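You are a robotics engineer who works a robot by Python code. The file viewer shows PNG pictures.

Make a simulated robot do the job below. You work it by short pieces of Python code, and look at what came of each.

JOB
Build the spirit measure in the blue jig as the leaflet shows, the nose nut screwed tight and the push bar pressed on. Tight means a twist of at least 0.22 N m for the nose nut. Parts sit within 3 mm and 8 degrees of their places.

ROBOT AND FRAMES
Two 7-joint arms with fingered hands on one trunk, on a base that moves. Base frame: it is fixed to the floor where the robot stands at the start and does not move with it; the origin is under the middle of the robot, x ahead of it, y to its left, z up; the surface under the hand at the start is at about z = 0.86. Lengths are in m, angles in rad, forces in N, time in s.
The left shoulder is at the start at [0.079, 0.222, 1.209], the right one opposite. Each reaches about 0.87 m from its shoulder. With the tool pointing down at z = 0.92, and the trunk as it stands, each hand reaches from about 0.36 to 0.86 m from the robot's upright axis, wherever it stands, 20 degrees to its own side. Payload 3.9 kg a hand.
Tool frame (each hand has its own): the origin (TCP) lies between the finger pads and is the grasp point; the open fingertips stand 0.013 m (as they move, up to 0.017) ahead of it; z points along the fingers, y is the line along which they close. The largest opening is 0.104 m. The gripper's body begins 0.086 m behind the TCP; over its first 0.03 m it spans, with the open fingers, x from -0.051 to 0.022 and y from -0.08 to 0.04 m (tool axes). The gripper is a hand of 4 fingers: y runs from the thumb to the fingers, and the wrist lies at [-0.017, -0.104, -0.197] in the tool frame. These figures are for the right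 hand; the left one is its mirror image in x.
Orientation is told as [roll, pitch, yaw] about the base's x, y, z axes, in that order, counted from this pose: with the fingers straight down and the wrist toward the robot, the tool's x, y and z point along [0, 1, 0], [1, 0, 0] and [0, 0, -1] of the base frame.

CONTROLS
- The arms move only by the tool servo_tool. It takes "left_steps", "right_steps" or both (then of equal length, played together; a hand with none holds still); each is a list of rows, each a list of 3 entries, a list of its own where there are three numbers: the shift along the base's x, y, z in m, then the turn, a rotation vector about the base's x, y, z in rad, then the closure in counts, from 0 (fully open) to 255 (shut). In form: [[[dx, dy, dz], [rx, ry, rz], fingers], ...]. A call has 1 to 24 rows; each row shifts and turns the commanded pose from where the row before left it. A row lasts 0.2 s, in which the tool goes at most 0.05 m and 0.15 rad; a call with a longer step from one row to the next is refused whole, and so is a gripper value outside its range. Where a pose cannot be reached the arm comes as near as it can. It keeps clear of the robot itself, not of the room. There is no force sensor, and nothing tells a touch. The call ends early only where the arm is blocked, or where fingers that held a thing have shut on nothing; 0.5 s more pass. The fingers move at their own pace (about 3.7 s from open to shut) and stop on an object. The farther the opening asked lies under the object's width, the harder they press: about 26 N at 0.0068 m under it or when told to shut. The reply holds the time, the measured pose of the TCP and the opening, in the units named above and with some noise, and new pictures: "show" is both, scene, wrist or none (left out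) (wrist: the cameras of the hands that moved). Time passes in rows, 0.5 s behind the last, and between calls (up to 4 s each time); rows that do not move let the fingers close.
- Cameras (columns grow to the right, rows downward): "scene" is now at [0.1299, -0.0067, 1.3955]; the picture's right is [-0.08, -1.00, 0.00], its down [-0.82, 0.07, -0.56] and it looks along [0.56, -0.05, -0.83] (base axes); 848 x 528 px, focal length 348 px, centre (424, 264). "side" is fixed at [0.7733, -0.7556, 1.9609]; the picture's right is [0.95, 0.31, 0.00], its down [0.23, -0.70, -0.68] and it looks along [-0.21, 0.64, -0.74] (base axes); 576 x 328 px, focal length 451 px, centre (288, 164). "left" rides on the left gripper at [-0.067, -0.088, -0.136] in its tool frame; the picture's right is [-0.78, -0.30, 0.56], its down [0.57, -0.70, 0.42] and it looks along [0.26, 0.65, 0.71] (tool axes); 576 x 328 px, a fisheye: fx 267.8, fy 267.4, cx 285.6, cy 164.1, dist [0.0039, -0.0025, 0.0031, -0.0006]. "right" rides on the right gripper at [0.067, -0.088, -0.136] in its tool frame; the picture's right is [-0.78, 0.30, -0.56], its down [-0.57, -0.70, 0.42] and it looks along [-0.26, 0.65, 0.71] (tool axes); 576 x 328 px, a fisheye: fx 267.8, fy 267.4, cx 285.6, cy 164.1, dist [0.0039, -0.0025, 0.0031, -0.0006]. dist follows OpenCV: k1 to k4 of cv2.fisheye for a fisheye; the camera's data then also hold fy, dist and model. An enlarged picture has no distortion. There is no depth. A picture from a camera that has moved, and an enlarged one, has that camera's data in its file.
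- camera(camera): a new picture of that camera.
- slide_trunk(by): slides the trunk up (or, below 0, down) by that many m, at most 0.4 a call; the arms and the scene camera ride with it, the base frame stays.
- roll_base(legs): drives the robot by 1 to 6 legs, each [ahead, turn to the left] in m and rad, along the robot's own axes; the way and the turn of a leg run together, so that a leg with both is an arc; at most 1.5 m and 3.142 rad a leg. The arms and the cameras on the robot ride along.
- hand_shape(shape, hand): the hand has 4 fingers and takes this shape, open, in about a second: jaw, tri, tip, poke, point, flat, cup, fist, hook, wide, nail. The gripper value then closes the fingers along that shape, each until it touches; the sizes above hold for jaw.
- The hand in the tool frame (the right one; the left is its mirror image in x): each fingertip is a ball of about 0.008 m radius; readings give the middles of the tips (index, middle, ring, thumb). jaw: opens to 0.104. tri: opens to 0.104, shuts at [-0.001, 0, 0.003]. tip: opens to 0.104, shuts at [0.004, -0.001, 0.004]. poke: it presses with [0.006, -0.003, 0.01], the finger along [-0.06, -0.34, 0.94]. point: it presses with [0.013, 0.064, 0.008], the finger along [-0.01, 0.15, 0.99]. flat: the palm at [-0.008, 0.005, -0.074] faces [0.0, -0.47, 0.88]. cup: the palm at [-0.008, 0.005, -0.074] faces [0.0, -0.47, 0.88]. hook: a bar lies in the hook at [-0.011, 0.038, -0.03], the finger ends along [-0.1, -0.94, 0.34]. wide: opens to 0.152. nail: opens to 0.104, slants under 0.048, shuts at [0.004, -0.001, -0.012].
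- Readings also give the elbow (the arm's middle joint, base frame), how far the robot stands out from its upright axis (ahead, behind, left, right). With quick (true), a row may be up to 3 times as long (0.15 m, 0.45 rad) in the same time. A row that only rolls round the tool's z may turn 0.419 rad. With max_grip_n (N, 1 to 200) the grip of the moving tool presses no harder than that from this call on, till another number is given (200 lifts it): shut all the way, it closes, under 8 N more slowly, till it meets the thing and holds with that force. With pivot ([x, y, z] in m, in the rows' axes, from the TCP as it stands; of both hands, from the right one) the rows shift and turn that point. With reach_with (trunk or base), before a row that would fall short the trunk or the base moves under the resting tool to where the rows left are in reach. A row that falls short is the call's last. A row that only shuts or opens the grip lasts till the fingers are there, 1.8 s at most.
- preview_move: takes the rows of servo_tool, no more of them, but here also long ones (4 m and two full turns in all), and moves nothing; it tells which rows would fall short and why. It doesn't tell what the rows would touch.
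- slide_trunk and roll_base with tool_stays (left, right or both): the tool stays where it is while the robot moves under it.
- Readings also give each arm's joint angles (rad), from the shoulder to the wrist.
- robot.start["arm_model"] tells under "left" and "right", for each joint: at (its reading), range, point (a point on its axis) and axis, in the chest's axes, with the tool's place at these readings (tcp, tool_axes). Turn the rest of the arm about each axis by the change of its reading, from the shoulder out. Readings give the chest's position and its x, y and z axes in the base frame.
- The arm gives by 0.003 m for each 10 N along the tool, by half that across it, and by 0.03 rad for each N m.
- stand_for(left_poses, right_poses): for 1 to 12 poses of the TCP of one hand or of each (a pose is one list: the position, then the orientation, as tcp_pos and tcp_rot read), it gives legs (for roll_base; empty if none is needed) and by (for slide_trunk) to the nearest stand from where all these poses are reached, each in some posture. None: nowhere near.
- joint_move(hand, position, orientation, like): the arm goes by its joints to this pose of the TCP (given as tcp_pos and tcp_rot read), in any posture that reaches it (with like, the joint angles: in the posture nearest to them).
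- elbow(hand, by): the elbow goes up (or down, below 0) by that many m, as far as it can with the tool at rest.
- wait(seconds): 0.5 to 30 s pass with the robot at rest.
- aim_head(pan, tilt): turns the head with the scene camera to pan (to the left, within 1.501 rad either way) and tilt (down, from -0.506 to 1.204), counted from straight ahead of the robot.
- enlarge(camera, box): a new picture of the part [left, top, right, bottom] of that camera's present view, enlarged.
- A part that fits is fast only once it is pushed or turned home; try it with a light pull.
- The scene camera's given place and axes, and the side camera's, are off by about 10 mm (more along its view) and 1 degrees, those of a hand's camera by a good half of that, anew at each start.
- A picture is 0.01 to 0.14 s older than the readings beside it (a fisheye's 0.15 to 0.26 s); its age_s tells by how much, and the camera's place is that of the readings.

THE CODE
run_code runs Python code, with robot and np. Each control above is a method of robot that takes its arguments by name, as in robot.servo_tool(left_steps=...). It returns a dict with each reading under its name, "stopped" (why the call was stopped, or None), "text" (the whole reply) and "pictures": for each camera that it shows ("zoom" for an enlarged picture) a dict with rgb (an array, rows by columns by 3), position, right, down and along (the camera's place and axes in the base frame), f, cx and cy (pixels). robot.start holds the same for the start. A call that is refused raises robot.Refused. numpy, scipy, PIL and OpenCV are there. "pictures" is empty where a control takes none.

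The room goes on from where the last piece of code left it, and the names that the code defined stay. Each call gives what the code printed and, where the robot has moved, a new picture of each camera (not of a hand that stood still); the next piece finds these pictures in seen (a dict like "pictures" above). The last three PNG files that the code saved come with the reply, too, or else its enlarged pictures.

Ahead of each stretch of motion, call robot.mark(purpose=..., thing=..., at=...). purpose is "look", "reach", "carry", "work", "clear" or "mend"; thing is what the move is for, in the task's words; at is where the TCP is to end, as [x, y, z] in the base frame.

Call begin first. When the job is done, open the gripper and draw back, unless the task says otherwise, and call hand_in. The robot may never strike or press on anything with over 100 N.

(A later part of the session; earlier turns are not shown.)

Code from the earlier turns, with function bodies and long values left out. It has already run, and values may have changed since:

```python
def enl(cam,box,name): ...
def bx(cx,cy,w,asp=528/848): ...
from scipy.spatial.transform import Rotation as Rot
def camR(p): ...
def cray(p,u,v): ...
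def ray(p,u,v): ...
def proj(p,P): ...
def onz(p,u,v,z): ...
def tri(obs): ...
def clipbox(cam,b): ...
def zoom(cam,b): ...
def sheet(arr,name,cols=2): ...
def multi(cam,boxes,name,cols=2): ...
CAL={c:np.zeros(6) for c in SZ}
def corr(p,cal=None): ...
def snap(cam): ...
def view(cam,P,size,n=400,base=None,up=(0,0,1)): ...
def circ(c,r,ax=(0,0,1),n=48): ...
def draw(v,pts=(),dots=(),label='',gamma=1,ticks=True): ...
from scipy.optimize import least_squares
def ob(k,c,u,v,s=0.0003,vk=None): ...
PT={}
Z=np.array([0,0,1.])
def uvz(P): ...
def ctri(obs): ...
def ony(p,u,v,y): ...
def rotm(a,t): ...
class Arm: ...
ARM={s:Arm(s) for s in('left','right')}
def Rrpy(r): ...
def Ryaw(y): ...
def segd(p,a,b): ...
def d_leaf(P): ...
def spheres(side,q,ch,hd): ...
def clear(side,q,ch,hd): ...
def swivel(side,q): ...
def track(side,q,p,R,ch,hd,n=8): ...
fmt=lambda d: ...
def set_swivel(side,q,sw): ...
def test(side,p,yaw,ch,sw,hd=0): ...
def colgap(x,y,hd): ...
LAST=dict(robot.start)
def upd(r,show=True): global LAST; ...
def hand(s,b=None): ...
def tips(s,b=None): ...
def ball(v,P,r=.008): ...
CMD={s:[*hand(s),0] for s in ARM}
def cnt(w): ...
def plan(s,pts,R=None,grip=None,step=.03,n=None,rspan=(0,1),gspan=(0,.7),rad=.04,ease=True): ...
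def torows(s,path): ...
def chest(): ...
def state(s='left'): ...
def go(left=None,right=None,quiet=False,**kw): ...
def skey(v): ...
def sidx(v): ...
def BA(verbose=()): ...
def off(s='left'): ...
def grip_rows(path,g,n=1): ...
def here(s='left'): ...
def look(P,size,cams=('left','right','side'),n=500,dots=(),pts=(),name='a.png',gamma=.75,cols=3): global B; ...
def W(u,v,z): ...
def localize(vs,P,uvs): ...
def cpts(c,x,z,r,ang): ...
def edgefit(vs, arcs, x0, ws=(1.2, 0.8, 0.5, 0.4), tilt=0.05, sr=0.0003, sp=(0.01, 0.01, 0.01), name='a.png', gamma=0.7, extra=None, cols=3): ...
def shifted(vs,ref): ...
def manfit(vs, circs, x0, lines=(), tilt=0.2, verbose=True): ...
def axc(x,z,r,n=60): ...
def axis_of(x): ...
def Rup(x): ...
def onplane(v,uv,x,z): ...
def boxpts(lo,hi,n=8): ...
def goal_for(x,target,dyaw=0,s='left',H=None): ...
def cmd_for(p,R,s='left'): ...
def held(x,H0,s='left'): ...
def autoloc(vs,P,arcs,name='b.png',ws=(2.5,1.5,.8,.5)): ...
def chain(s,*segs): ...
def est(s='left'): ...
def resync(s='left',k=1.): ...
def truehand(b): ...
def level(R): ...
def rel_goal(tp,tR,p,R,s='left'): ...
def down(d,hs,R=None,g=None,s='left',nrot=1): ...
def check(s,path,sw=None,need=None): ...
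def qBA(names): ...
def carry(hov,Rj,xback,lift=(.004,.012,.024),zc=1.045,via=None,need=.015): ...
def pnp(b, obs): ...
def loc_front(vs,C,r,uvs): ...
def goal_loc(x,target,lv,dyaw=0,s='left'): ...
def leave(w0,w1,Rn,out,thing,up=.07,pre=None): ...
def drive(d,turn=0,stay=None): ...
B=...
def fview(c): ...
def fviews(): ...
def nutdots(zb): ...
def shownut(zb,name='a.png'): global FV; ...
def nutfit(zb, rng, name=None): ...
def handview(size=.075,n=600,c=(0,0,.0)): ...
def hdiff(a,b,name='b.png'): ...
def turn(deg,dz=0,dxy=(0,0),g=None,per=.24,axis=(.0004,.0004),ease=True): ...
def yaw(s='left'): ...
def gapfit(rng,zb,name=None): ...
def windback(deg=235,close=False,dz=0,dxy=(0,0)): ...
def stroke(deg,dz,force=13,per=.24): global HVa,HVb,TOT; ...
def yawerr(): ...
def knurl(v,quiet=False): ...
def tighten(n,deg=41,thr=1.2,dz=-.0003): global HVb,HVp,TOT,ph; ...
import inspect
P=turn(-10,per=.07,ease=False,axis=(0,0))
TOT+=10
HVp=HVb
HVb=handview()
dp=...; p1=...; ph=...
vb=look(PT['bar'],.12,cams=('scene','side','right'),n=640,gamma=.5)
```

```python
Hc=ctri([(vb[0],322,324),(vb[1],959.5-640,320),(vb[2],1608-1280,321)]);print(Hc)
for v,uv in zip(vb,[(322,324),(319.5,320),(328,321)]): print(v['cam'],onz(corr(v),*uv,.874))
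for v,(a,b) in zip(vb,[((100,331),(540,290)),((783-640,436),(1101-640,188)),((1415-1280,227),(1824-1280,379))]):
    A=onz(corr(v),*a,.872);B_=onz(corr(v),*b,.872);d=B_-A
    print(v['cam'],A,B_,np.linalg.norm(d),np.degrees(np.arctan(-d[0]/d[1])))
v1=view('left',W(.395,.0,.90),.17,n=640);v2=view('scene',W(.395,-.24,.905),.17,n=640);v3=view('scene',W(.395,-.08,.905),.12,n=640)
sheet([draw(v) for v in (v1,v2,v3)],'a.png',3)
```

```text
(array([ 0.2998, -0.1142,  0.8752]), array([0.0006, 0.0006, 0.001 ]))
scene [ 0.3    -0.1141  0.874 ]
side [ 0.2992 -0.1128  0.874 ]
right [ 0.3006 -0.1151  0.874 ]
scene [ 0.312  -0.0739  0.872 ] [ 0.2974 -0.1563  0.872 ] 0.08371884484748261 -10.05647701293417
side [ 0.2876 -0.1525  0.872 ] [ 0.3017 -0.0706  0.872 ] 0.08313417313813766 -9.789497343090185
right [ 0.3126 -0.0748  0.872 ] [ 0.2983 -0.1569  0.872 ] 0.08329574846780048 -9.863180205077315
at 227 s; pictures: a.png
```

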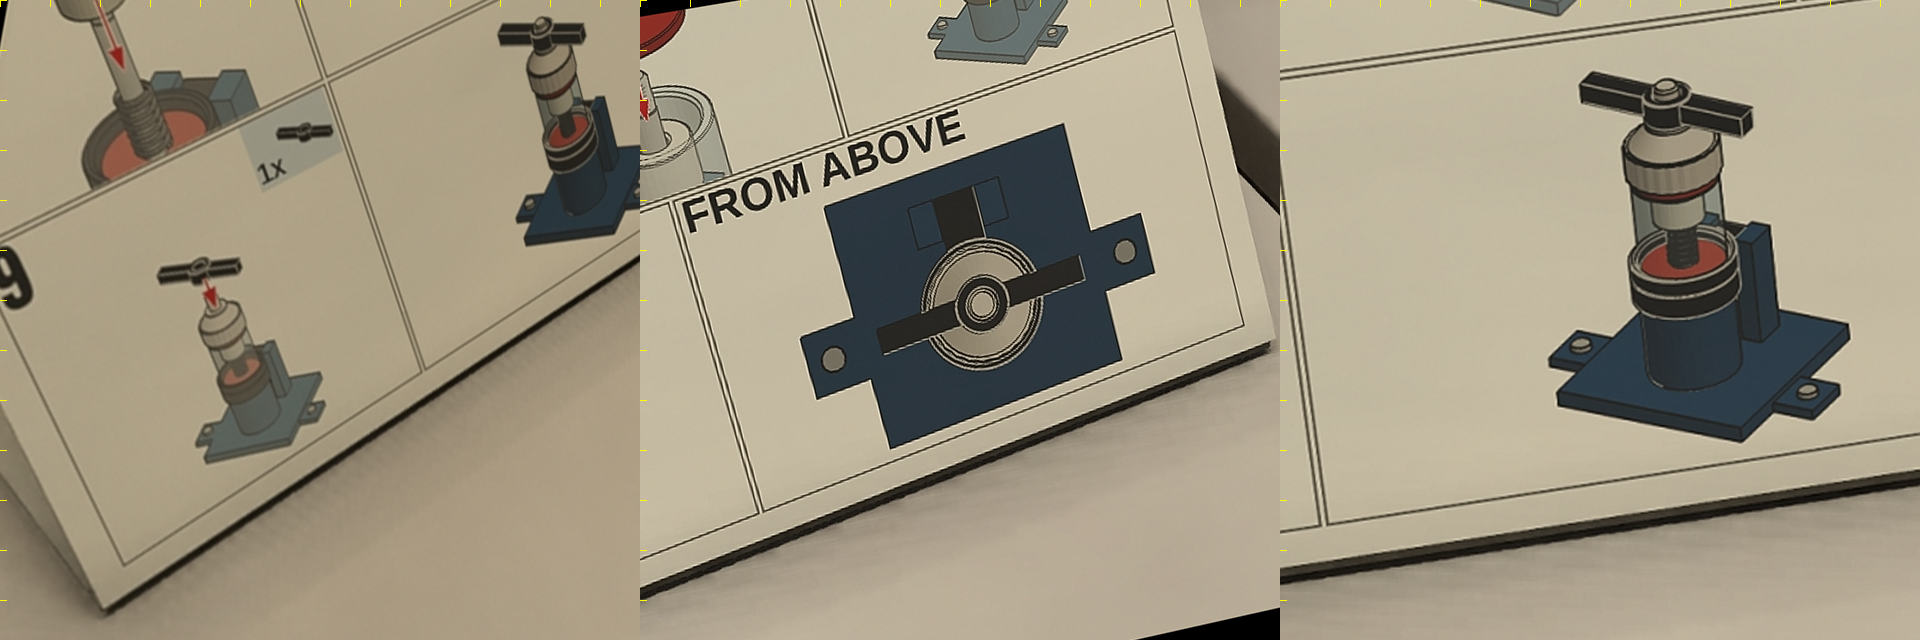

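```python
BAR=np.array([.2998,-.1138,.8745]);BY=np.radians(-9.9);JY=np.radians(7.2)
p0,R0_,g=CMD['left']
Pa=[(p0,R0_,cnt(.055))]
hov=BAR+[-.0025,0,.04]
Pb=chain('left',lambda:Pa,lambda:plan('left',[p0+[0,0,.07],[.299,.10,1.06],[hov[0],hov[1],.99],hov],Ryaw(BY),cnt(.036),step=.035,rspan=(.2,.9),gspan=(.35,1),rad=.03))
print(check('left',Pb))
Pc=Pb[1:]+[(BAR+[-.0025,0,0],Ryaw(BY),cnt(.036))]
def armgap(path):
    q=np.array(LAST['left_joint angles']);ch,hd=chest();Pr,rr,_=spheres('right',np.array(LAST['right_joint angles']),ch,hd);o=[]
    for p,R,g in path:
        q,ok=track('left',q,p,R,ch,hd,n=1);Pl,rl,_=spheres('left',q,ch,hd)
        o.append((np.linalg.norm(Pl[:,None]-Pr[None],axis=2)-rl[:,None]-rr[None]).min())
        print(p,np.round(q,2),round(o[-1],3),fmt(clear('left',q,ch,hd)))
armgap(Pc)
print(ARM['left'].rng)
```

```text
left 16 rows; min leaf=0.055 wall=0.408 table=0.193 self=0.160 lim=0.105 | end leaf=0.055 wall=0.453 table=0.193 self=0.181 lim=0.651 sw 10 [ 1.51  0.51 -1.7   1.86  0.75 -1.2   1.77] every row is in reach
True
[0.3014 0.2259 1.0078] [ 1.42  1.63 -1.62  2.39  0.87 -0.98  1.39] 0.31 leaf=0.111 wall=0.408 table=0.286 self=0.160 lim=0.124
[0.3014 0.2245 1.0417] [ 1.49  1.66 -1.57  2.4   1.   -1.02  1.33] 0.293 leaf=0.122 wall=0.408 table=0.320 self=0.161 lim=0.110
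[0.3009 0.1993 1.0604] [ 1.54  1.61 -1.54  2.41  1.05 -1.09  1.36] 0.263 leaf=0.116 wall=0.411 table=0.325 self=0.161 lim=0.105
[0.3002 0.1652 1.0604] [ 1.56  1.51 -1.53  2.4   1.04 -1.14  1.43] 0.235 leaf=0.105 wall=0.416 table=0.325 self=0.161 lim=0.111
[0.2996 0.1311 1.0602] [ 1.58  1.41 -1.52  2.39  1.03 -1.18  1.48] 0.208 leaf=0.101 wall=0.421 table=0.325 self=0.163 lim=0.128
[0.299  0.0973 1.0572] [ 1.59  1.3  -1.52  2.36  1.02 -1.22  1.53] 0.184 leaf=0.103 wall=0.425 table=0.325 self=0.167 lim=0.156
[0.2987 0.0644 1.0483] [ 1.6   1.19 -1.53  2.32  0.99 -1.25  1.58] 0.167 leaf=0.102 wall=0.430 table=0.324 self=0.172 lim=0.194
[0.2985 0.032  1.0377] [ 1.6   1.08 -1.54  2.27  0.97 -1.26  1.62] 0.147 leaf=0.101 wall=0.434 table=0.316 self=0.178 lim=0.243
[ 0.2982 -0.0004  1.0271] [ 1.6   0.97 -1.55  2.21  0.95 -1.28  1.66] 0.12 leaf=0.099 wall=0.438 table=0.306 self=0.179 lim=0.300
[ 0.2979 -0.0327  1.0165] [ 1.61  0.85 -1.56  2.15  0.93 -1.28  1.68] 0.095 leaf=0.097 wall=0.442 table=0.295 self=0.180 lim=0.367
[ 0.2977 -0.0651  1.0059] [ 1.61  0.74 -1.57  2.07  0.92 -1.29  1.7 ] 0.073 leaf=0.095 wall=0.446 table=0.284 self=0.181 lim=0.443
[ 0.2974 -0.0969  0.9939] [ 1.61  0.64 -1.58  1.99  0.91 -1.28  1.71] 0.058 leaf=0.093 wall=0.450 table=0.272 self=0.181 lim=0.527
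[ 0.2973 -0.1135  0.9656] [ 1.58  0.56 -1.62  1.92  0.85 -1.25  1.72] 0.073 leaf=0.081 wall=0.452 table=0.244 self=0.181 lim=0.591
[ 0.2973 -0.1138  0.9315] [ 1.54  0.53 -1.67  1.89  0.78 -1.21  1.76] 0.089 leaf=0.064 wall=0.453 table=0.210 self=0.181 lim=0.628
[ 0.2973 -0.1138  0.9145] [ 1.51  0.51 -1.7   1.86  0.75 -1.2   1.77] 0.098 leaf=0.055 wall=0.453 table=0.193 self=0.181 lim=0.651
[ 0.2973 -0.1138  0.8745] [ 1.46  0.47 -1.75  1.8   0.67 -1.16  1.8 ] 0.125 leaf=0.035 wall=0.453 table=0.153 self=0.179 lim=0.715
[[-1.1519  2.9671]
 [-0.4014  2.5656]
 [-2.5656  2.5656]
 [ 0.0349  2.5133]
 [-2.8623  2.8623]
 [-2.0071  2.0071]
 [-3.002   3.002 ]]
at 227 s; pictures: scene, side
```

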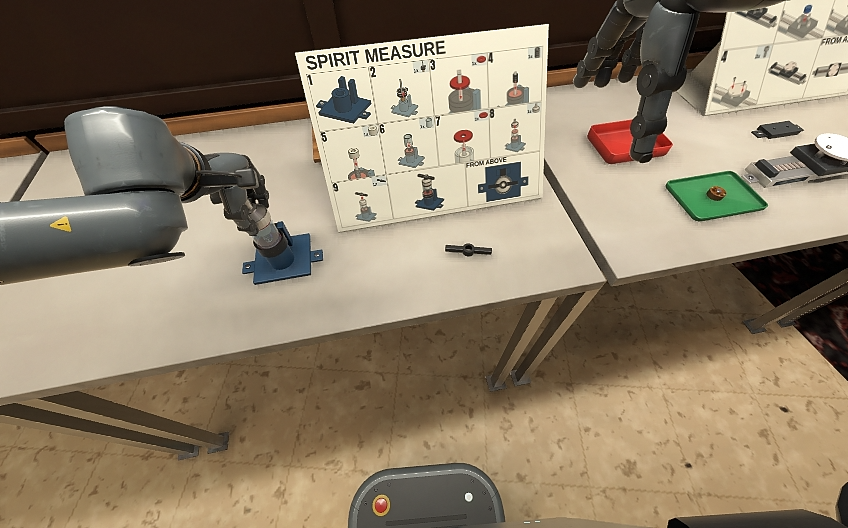

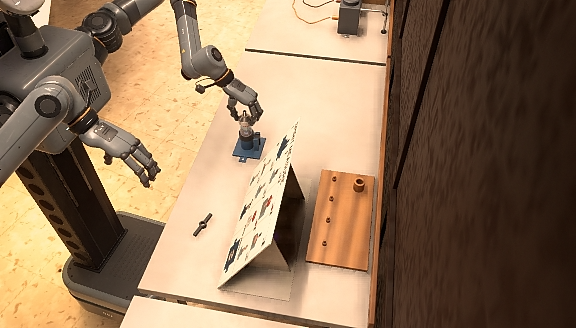

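```python
y0=yawerr()
robot.mark(purpose='clear',thing='nose nut',at=[.3035,.227,1.06])
go(Pa);print('before',y0,'after',yawerr())
vs=look(np.array([.3045,.2273,.965]),.16,cams=('left','scene','side'),n=640)
```

```text
["left joints allow a turn about the tool's z of: [4.014, -1.745]"]
left t 228.8 hand [0.3032 0.2262 0.9877] rpy [0.0008 0.0039 0.0376] | read [0.3026, 0.2265, 0.9884] [0.0, 0.001, 0.038] | hand-cmd mm [ 1.8  0.3 -3. ] [0.0007 0.0039 0.0027]
   grip 0.0548 [[-0.0101, 0.0344, 0.0038], [0.0108, 0.0351, 0.0044], [0.0304, -0.0064, -0.0536], [0.0005, -0.0367, 0.0035]]
   q [ 1.377  1.604 -1.637  2.368  0.803 -0.958  1.428] sw 16 leaf=0.104 wall=0.407 table=0.266 self=0.162 lim=0.145 chest [-0.2261 -0.0019  1.2072] 0.00429997349796068
before (np.float64(0.0141), np.float64(0.0151)) after (np.float64(0.0027), np.float64(0.0031))
at 229 s; pictures: scene, left, side, a.png
```

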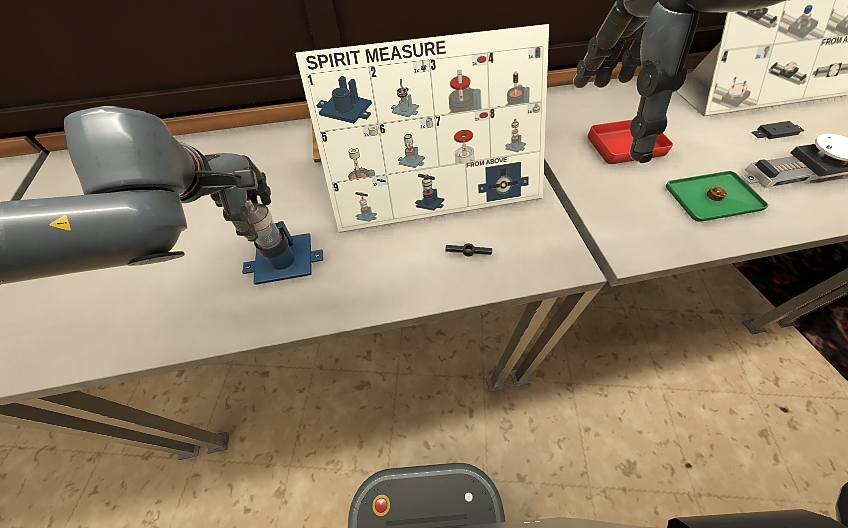

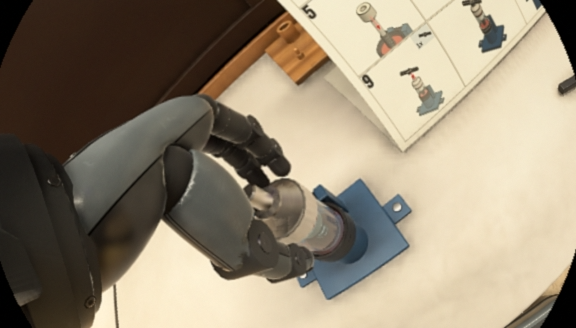

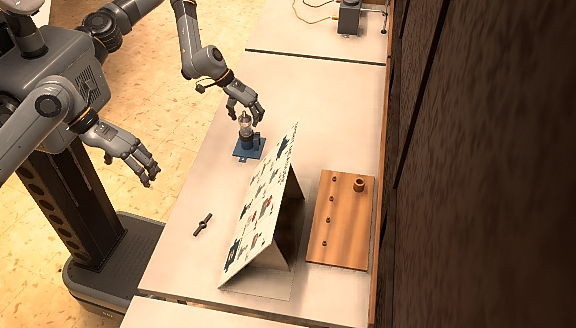

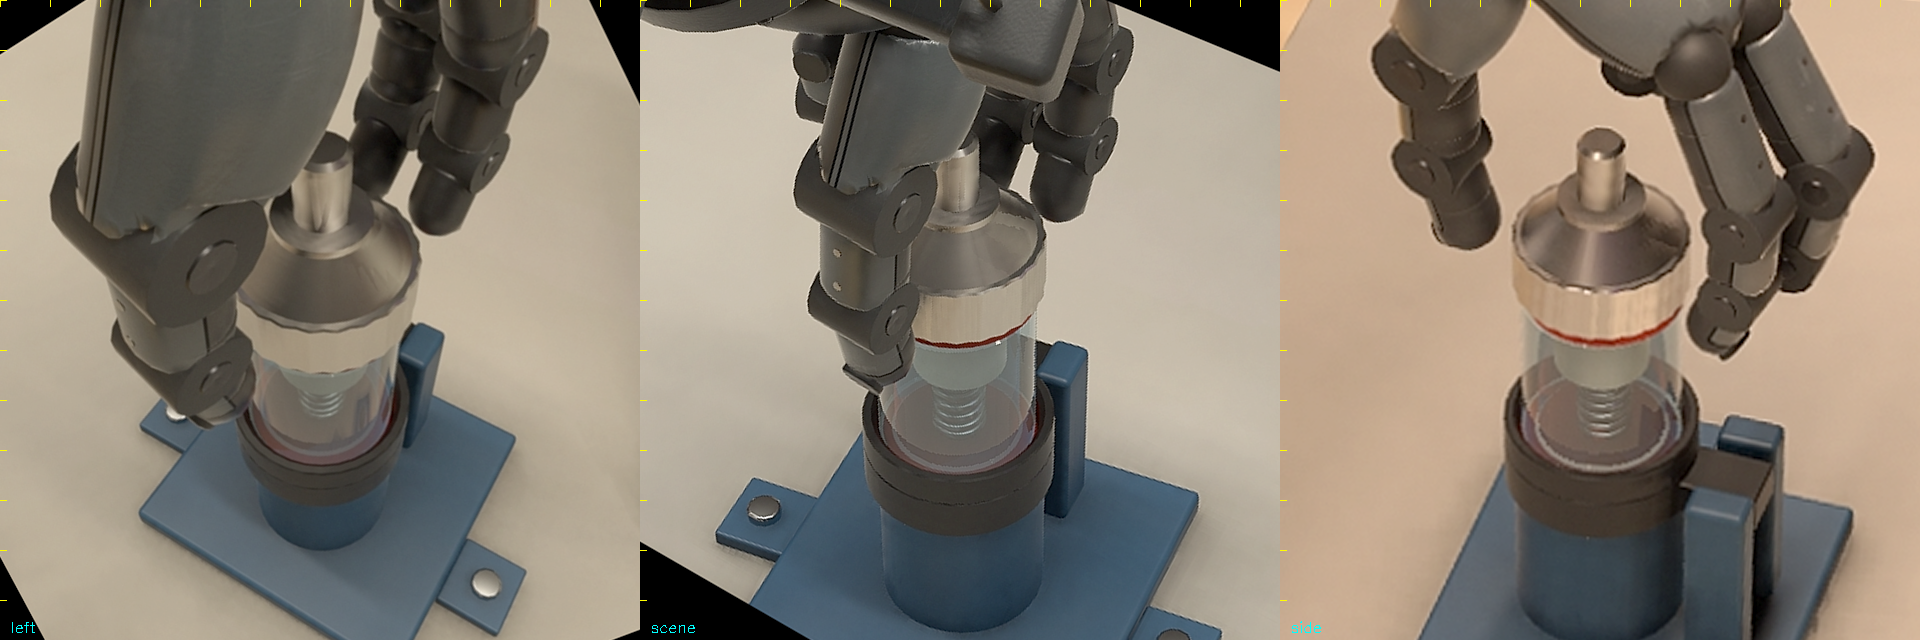

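```python
VNUT=vs
CMD['left'][0]=CMD['left'][0]+[.002,.0008,-.0015]
p0,R0_,g=CMD['left']
hov=BAR+[0,0,.035]
Pb=plan('left',[p0+[0,0,.072],[.302,.15,1.055],[hov[0],hov[1],.96],hov],Ryaw(BY),cnt(.034),step=.035,rspan=(.2,.9),gspan=(.35,1),rad=.03)
if check('left',Pb):
    robot.mark(purpose='reach',thing='push bar',at=BAR.tolist())
    go(Pb)
    vb=look(BAR+[0,0,.012],.11,cams=('left','scene','side','right'),n=480,gamma=.55,cols=4,dots=[circ(BAR,.0107)])
```

```text
left 15 rows; min leaf=0.050 wall=0.406 table=0.188 self=0.162 lim=0.113 | end leaf=0.050 wall=0.450 table=0.188 self=0.181 lim=0.669 sw 9 [ 1.49  0.5  -1.69  1.84  0.73 -1.2   1.76] every row is in reach
["left joints allow a turn about the tool's z of: [1.047, -1.92]"]
left t 232.3 hand [ 0.2987 -0.116   0.9089] rpy [ 0.0045  0.0006 -0.1673] | read [0.298, -0.1153, 0.9076] [0.004, 0.002, -0.17] | hand-cmd mm [-1.1 -2.2 -0.6] [ 0.0046 -0.0002  0.0054]
   grip 0.0349 [[-0.0094, 0.0249, 0.0043], [0.0104, 0.0258, 0.0041], [0.0304, -0.0064, -0.0536], [0.0, -0.026, 0.0028]]
   q [ 1.515  0.494 -1.712  1.847  0.744 -1.192  1.782] sw 10 leaf=0.052 wall=0.452 table=0.187 self=0.180 lim=0.666 chest [-0.2251 -0.0022  1.2075] 0.004399971605663162
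at 232 s; pictures: scene, left, side, a.png
```

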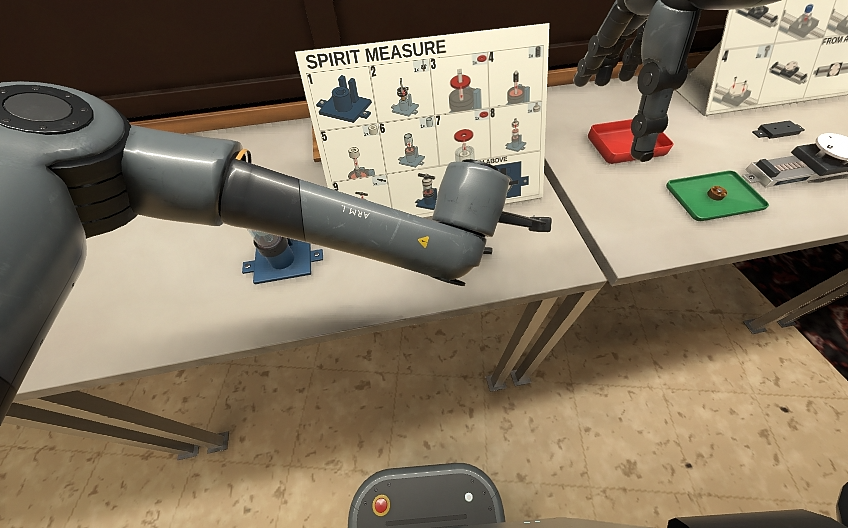

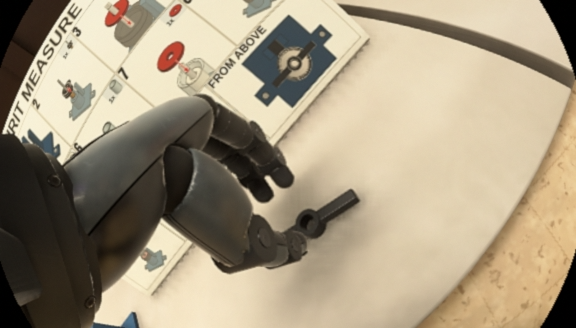

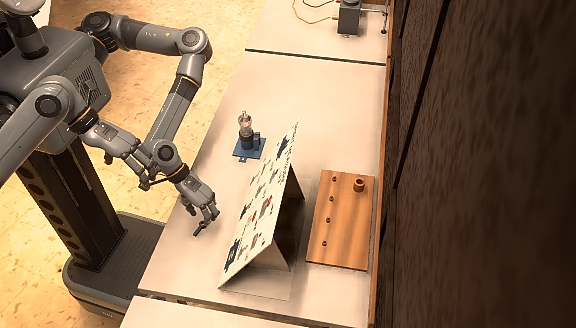

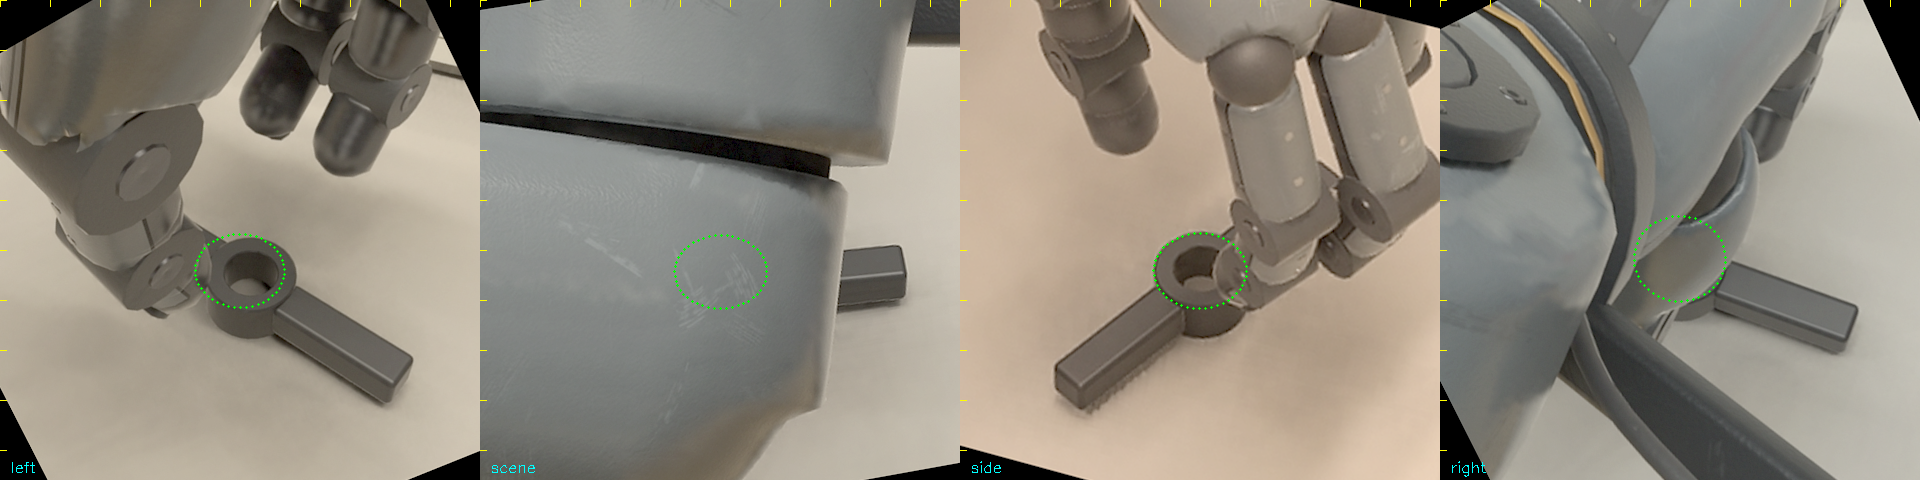

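```python
hp,hR=hand('left',B['left'])
for z in (.873,.8745,.876):
    q=onz(corr(vb[0]),251,273,z);print(z,q,'rel',q-hp,'tool',hR.T@(q-hp))
T=tips('left',B['left']);print(T)
vs=[view(c,BAR+[0,0,.018],.08,n=640,base=B[c]) for c in('left','side')]
VN=view('side',[.3045,.2275,1.0],.08,n=640)
sheet([draw(v,gamma=.55,dots=[circ(BAR,.0107),np.vstack([ball(v,T[i],r_) for i,r_ in((0,.0073),(1,.0073),(3,.0083))])]) for v in vs]+[draw(VN,gamma=.7,dots=[circ([.3046,.2278,1.0235],.005,n=16),circ([.3046,.2278,1.0055],.0102,n=16)])],'a.png',3)
```

```text
0.873 [ 0.3011 -0.1161  0.873 ] rel [ 0.0025 -0.0001 -0.0359] tool [0.0001 0.0025 0.0359]
0.8745 [ 0.3002 -0.1166  0.8745] rel [ 0.0016 -0.0006 -0.0344] tool [-0.0005  0.0017  0.0343]
0.876 [ 0.2993 -0.117   0.876 ] rel [ 0.0006 -0.001  -0.0329] tool [-0.0011  0.0008  0.0328]
[[ 0.3216 -0.1294  0.9045]
 [ 0.3258 -0.11    0.9048]
 [ 0.2974 -0.0852  0.9626]
 [ 0.273  -0.1116  0.9061]]
at 232 s; pictures: a.png
```

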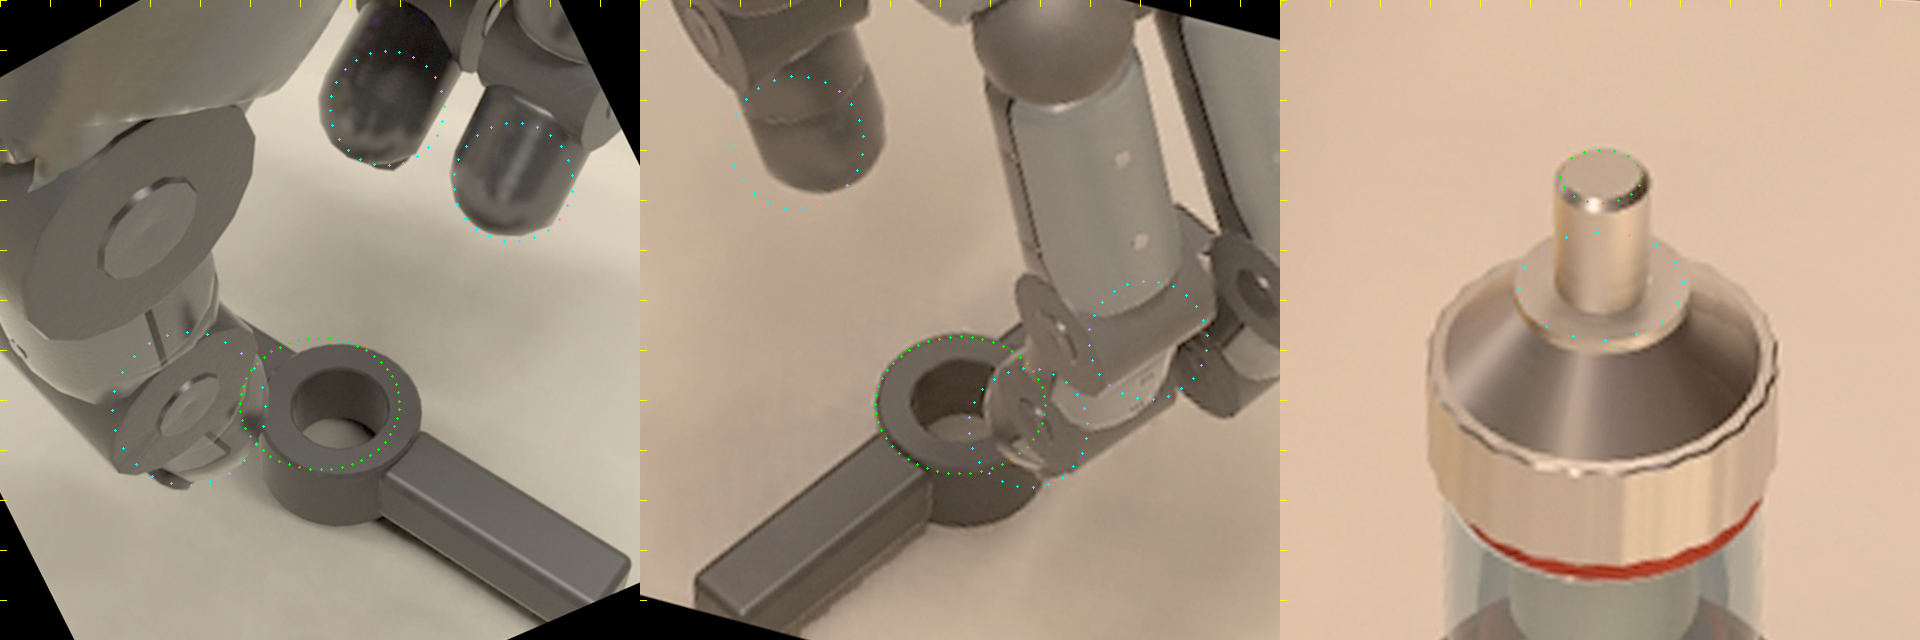

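```python
P=down([.0011,-.0013],[.012,.024,.031,.034],R=rotm(Z,-.004)@CMD['left'][1])
P=grip_rows(P,255,1)
go(P,max_grip_n=10)
vb=look(BAR+[0,0,.003],.10,cams=('left','side','right'),n=640,gamma=.5,cols=3,dots=[circ(BAR,.0107)])
```

```text
["left joints allow a turn about the tool's z of: [1.047, -1.745]"]
left t 235.0 hand [ 0.3011 -0.1157  0.875 ] rpy [ 0.0054  0.0008 -0.1761] | read [0.3001, -0.1146, 0.8727] [0.001, 0.002, -0.175] | hand-cmd mm [ 0.2 -0.6 -0.5] [ 0.0055 -0.0002  0.0007]
   grip 0.0152 [[-0.0083, 0.0142, 0.0044], [0.0107, 0.0118, 0.0037], [0.0299, -0.0075, -0.059], [0.0003, -0.0183, 0.0028]]
   q [ 1.456  0.456 -1.749  1.78   0.677 -1.15   1.791] sw 9 leaf=0.032 wall=0.449 table=0.153 self=0.180 lim=0.733 chest [-0.2252 -0.0019  1.2075] 0.004399971605663162
at 235 s; pictures: scene, left, side, a.png
```

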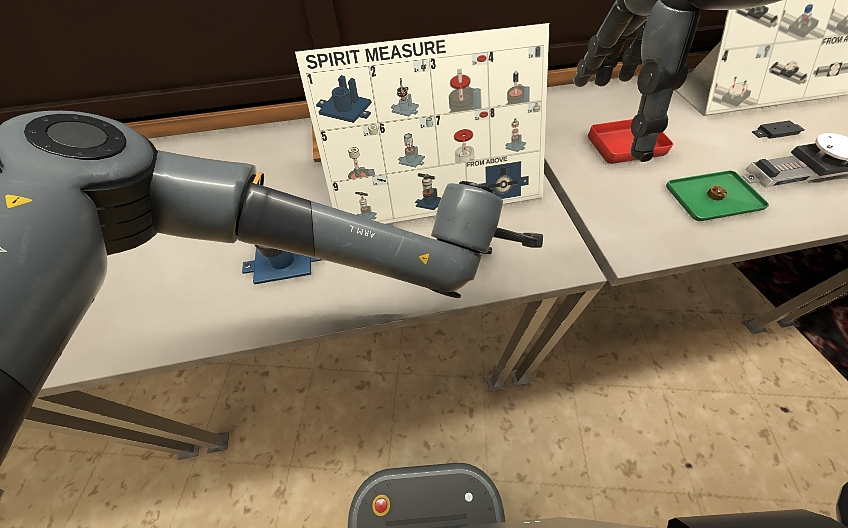

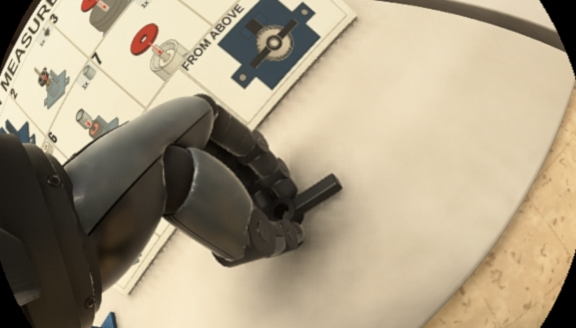

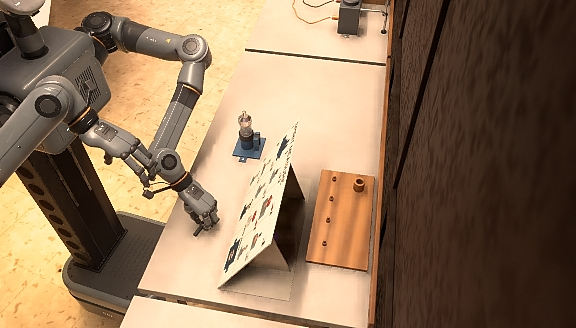

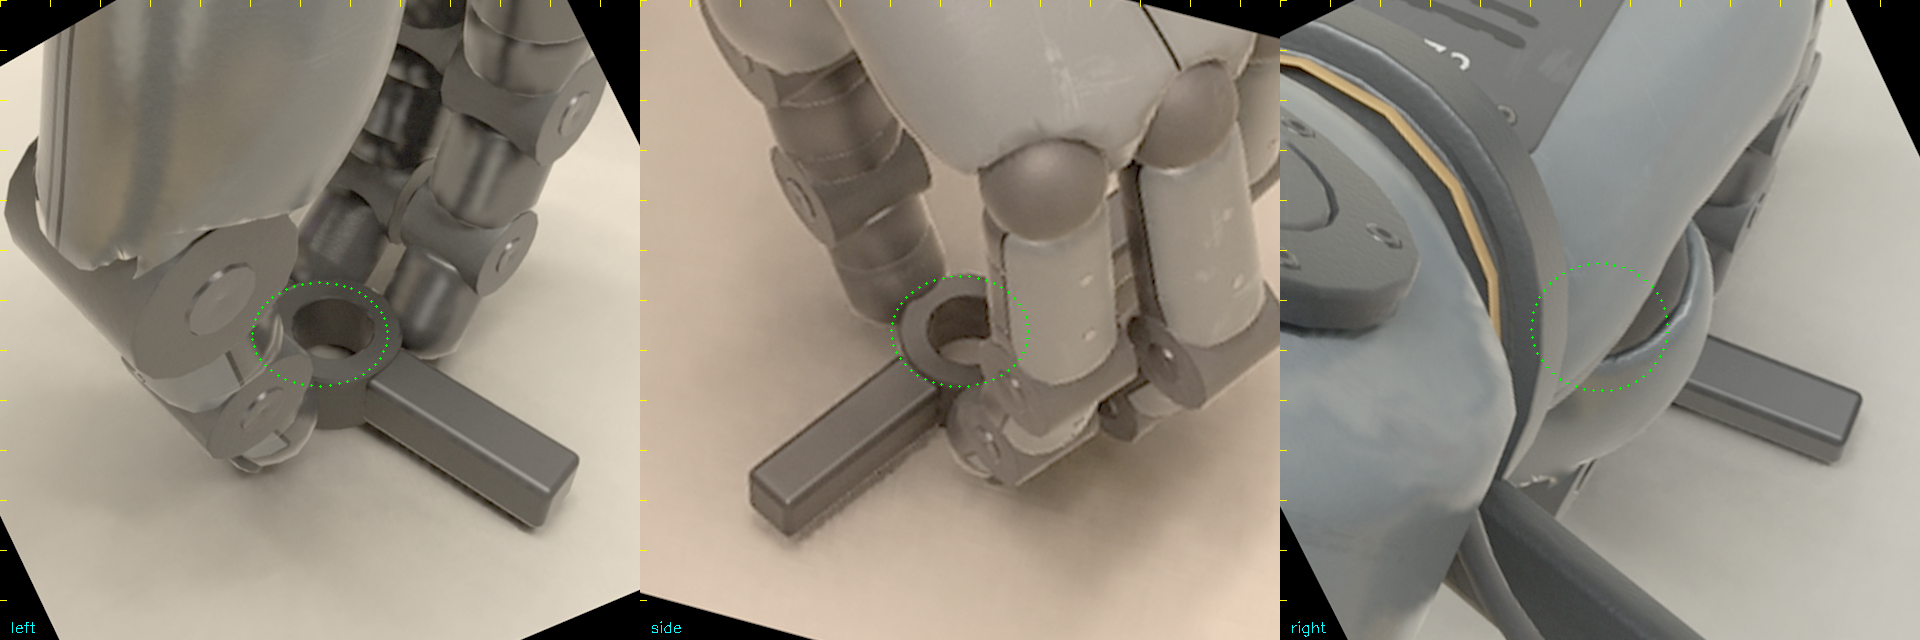

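```python
HB0=handview(size=.1,c=(-.008,0,.004))
NOSE=np.array([.3047,.2278,1.0235])
p0=CMD['left'][0]
tgt=np.array([NOSE[0],NOSE[1]-.0005,NOSE[2]+.0125+.010])
Pb=chain('left',lambda:[(p0+[0,0,.008],CMD['left'][1],255)],lambda:plan('left',[p0+[0,0,.07],[.303,.13,1.062],[tgt[0],tgt[1],1.064],tgt],Ryaw(JY),255,step=.032,rspan=(.15,.85),rad=.04))
if check('left',Pb):
    robot.mark(purpose='carry',thing='push bar',at=[.3047,.2278,1.018])
    go(Pb)
    HB1=handview(size=.1,c=(-.008,0,.004));hdiff(HB0,HB1)
    vb=look(NOSE+[0,0,.008],.11,cams=('left','side','scene'),n=640,gamma=.55,cols=3,dots=[circ(NOSE,.005,n=16)])
```

```text
left 16 rows; min leaf=0.037 wall=0.405 table=0.162 self=0.162 lim=0.114 | end leaf=0.126 wall=0.405 table=0.325 self=0.162 lim=0.116 sw 15 [ 1.52  1.64 -1.59  2.4   1.   -1.09  1.42] every row is in reach
["left joints allow a turn about the tool's z of: [4.014, -1.745]"]
left t 238.7 hand [0.3046 0.2253 1.0452] rpy [-0.0025  0.0036  0.1265] | read [0.3035, 0.2261, 1.0445] [-0.001, 0.003, 0.126] | hand-cmd mm [-0.1 -2.  -0.8] [-0.003   0.0033  0.0008]
   grip 0.0143 [[-0.0083, 0.0142, 0.0044], [0.0107, 0.0118, 0.0037], [0.0299, -0.0041, -0.0644], [0.0003, -0.0169, 0.0012]]
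   q [ 1.541  1.639 -1.611  2.4    0.997 -1.082  1.428] sw 16 leaf=0.125 wall=0.406 table=0.324 self=0.162 lim=0.113 chest [-0.2246 -0.0023  1.2079] 0.004399971605663162
at 239 s; pictures: scene, left, side, b.png, a.png
```

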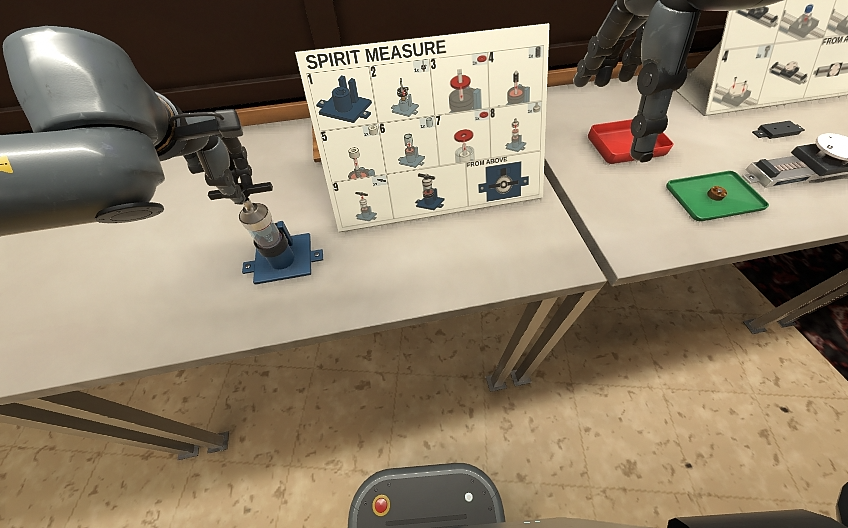

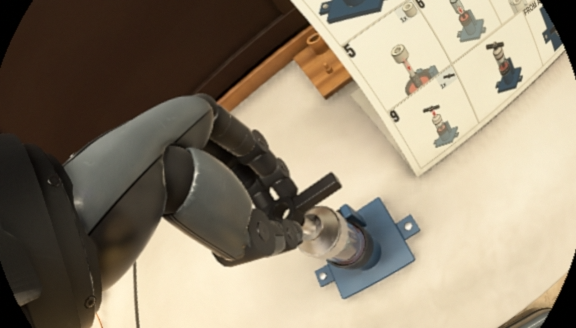

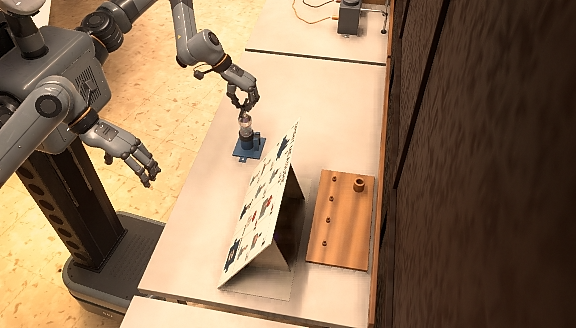

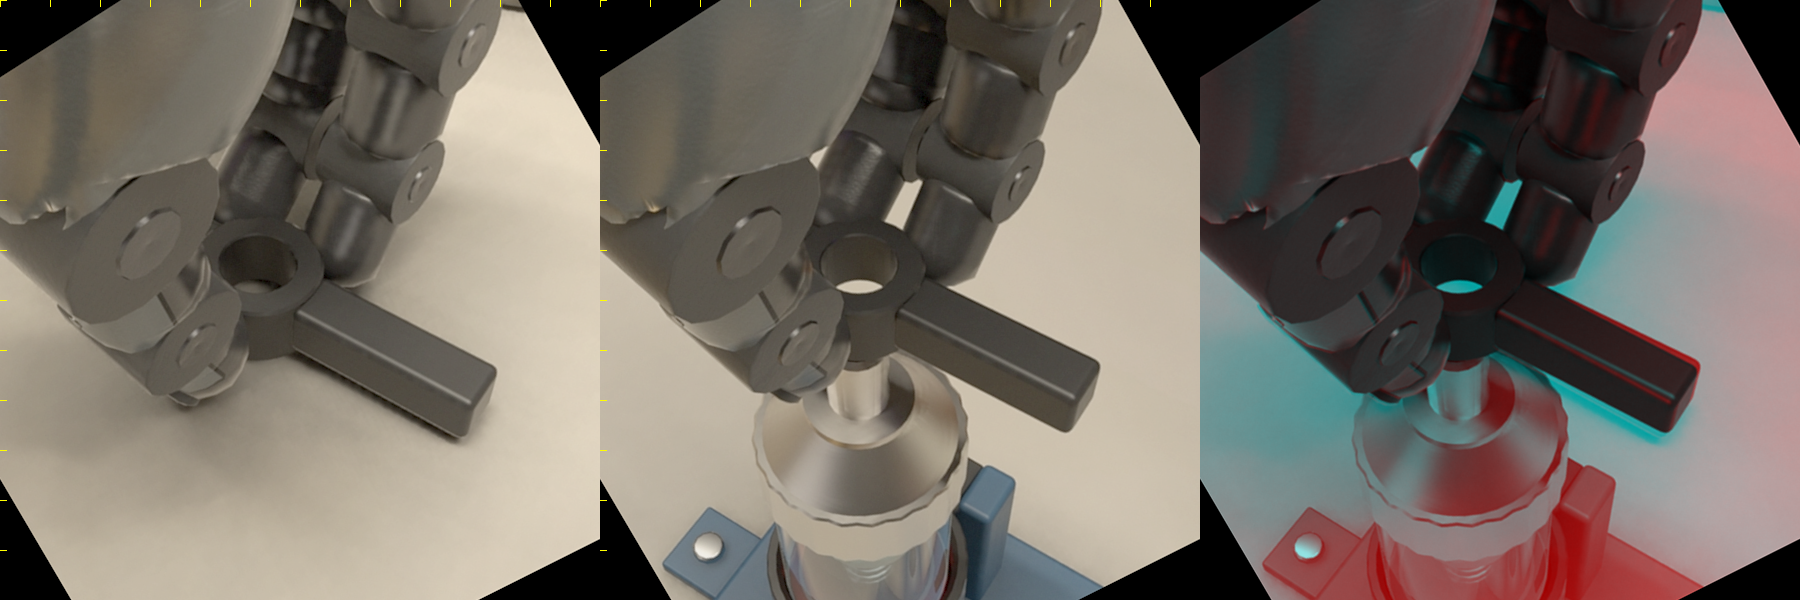

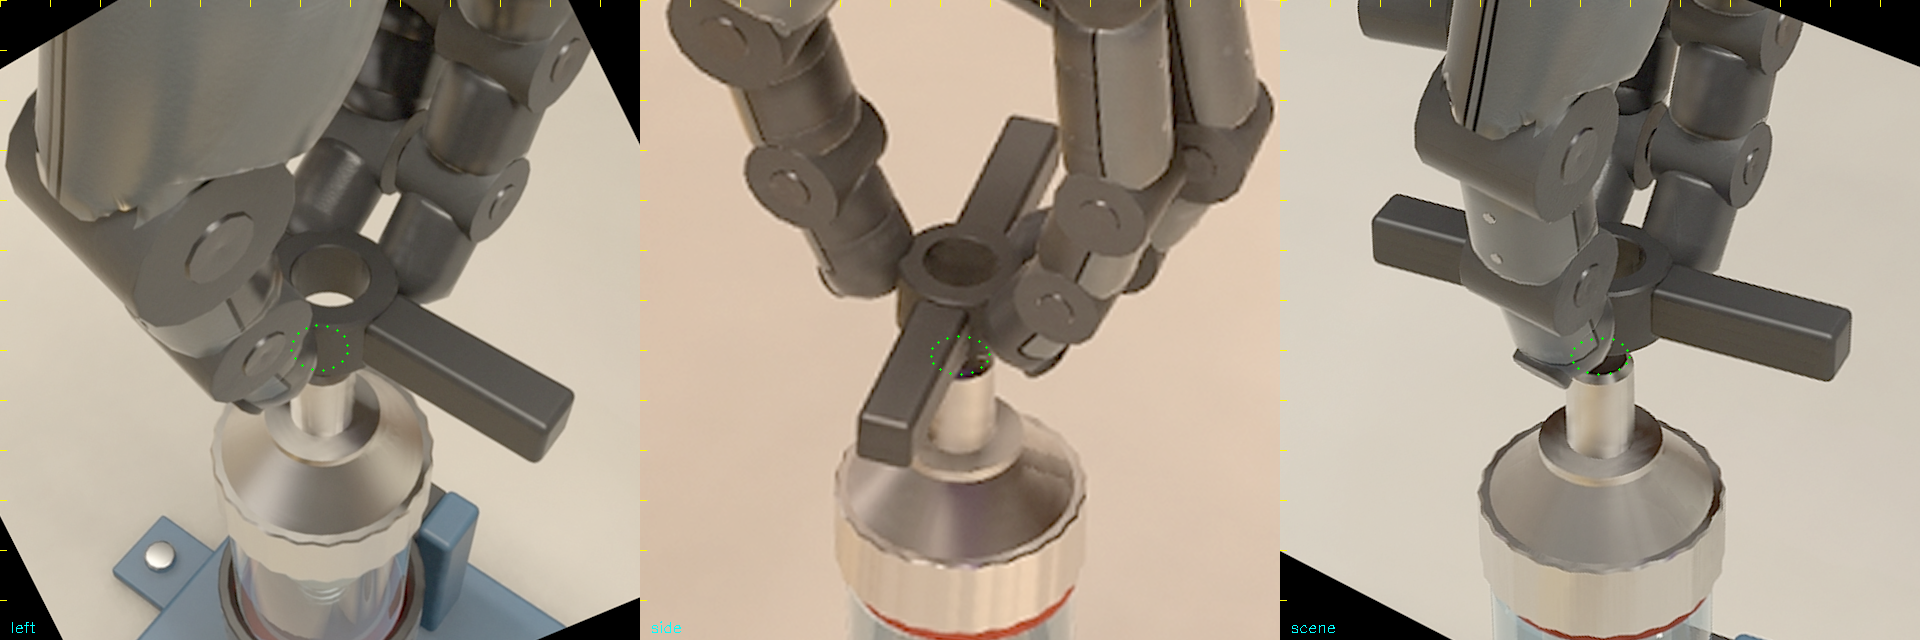

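```python
VW=vb
vc=[view(c,NOSE+[0,0,.002],.055,n=640,base=B[c]) for c in('left','side','scene')]
sheet([draw(v,gamma=.5,label=v['cam']) for v in vc],'a.png',3)
```

```text
at 239 s; pictures: a.png
```

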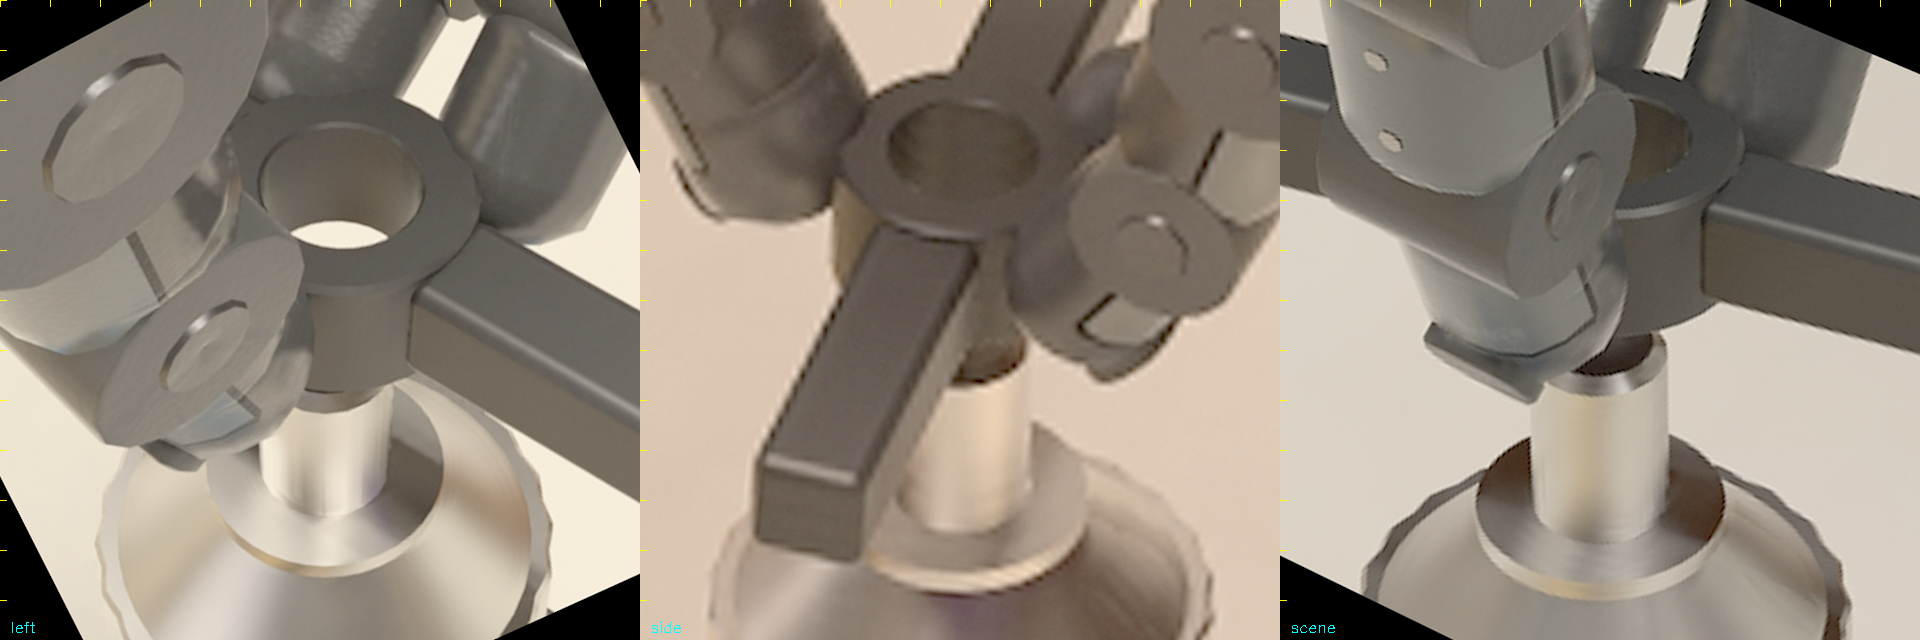

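```python
COL=np.array([.3047,.2278,1.0055])
uvs=[(325.5,468),(965-640,497),(1601-1280,503)]
lv=localize(vc,COL,uvs)
H,e=ctri([(lv[0],342,185),(lv[1],964-640,150),(lv[2],1616.5-1280,141)]);print('hub top',H,e,'rel',1000*(H-COL))
lw=[dict(v,position=l['position']) for v,l in zip(VW,lv)]
def barpts(H,rv):
    Rm=Rot.from_rotvec([rv[0],rv[1],0]).as_matrix()@rotm(Z,rv[2]);return Rm
def barmodel(x,n=6):
    Rm=barpts(x[:3],x[3:6]);L=x[6]
    return [x[:3]+np.vstack([boxpts([-.0048,.011,-.0105],[.0048,L,-.0015],n),boxpts([-.0048,-L,-.0105],[.0048,-.011,-.0015],n)])@Rm.T,x[:3]+np.vstack([circ([0,0,0],.0065,n=16),circ([0,0,0],.0107,n=24)])@Rm.T]
# corners: (view, sx, sy, top?, u, v)
obs=[(0,1,-1,1,573,394),(0,-1,-1,1,543,430),(0,-1,-1,0,536,462),(1,-1,-1,1,860-640,417),(1,1,-1,1,912-640,426),(1,-1,-1,0,858-640,456),(1,1,-1,0,909-640,466),(1,-1,1,1,1011-640,116),(2,-1,1,1,1373-1280,217),(2,1,1,1,1395-1280,195),(2,-1,1,0,1374-1280,260),(2,1,-1,1,1851-1280,310),(2,-1,-1,0,1833-1280,381),(2,-1,-1,1,1836-1280,339)]
def barfit(vs,obs,H,hub=()):
    def res(x):
        Rm=barpts(x[:3],x[3:6]);r=[]
        for i,sx,sy,tp,u,v in obs: r+=list(proj(corr(vs[i]),x[:3]+Rm@[sx*x[7],sy*x[6],-.006+(x[8] if tp else -x[8])])-[u,v])
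        return np.r_[r,(x[:3]-H)/.0003]
    so=least_squares(res,np.r_[H,0,0,JY,.042,.0047,.0043],x_scale=.001);x=so.x
    print('H',x[:3],'tilt',np.round(x[3:5],4),'yaw',round(np.degrees(x[5]),2),'dims',np.round(1000*x[6:],1),'rms',round(np.sqrt(np.mean(so.fun**2)),2));return x
xb=barfit(lw,obs,H)
sheet([draw(v,gamma=.55,dots=barmodel(xb)) for v in lw],'a.png',3)
```

```text
local left [0.7 1.4 1. ]
 local side [-0.4 -0.   0.2]
 local scene [0.4 0.  0.4]
hub top [0.3054 0.2265 1.046 ] [0.0005 0.0001 0.0006] rel [ 0.6642 -1.3347 40.5306]
H [0.3053 0.2265 1.0462] tilt [-0.0089  0.0321] yaw 7.73 dims [42.2  4.3  4.3] rms 2.07
at 239 s; pictures: a.png
```

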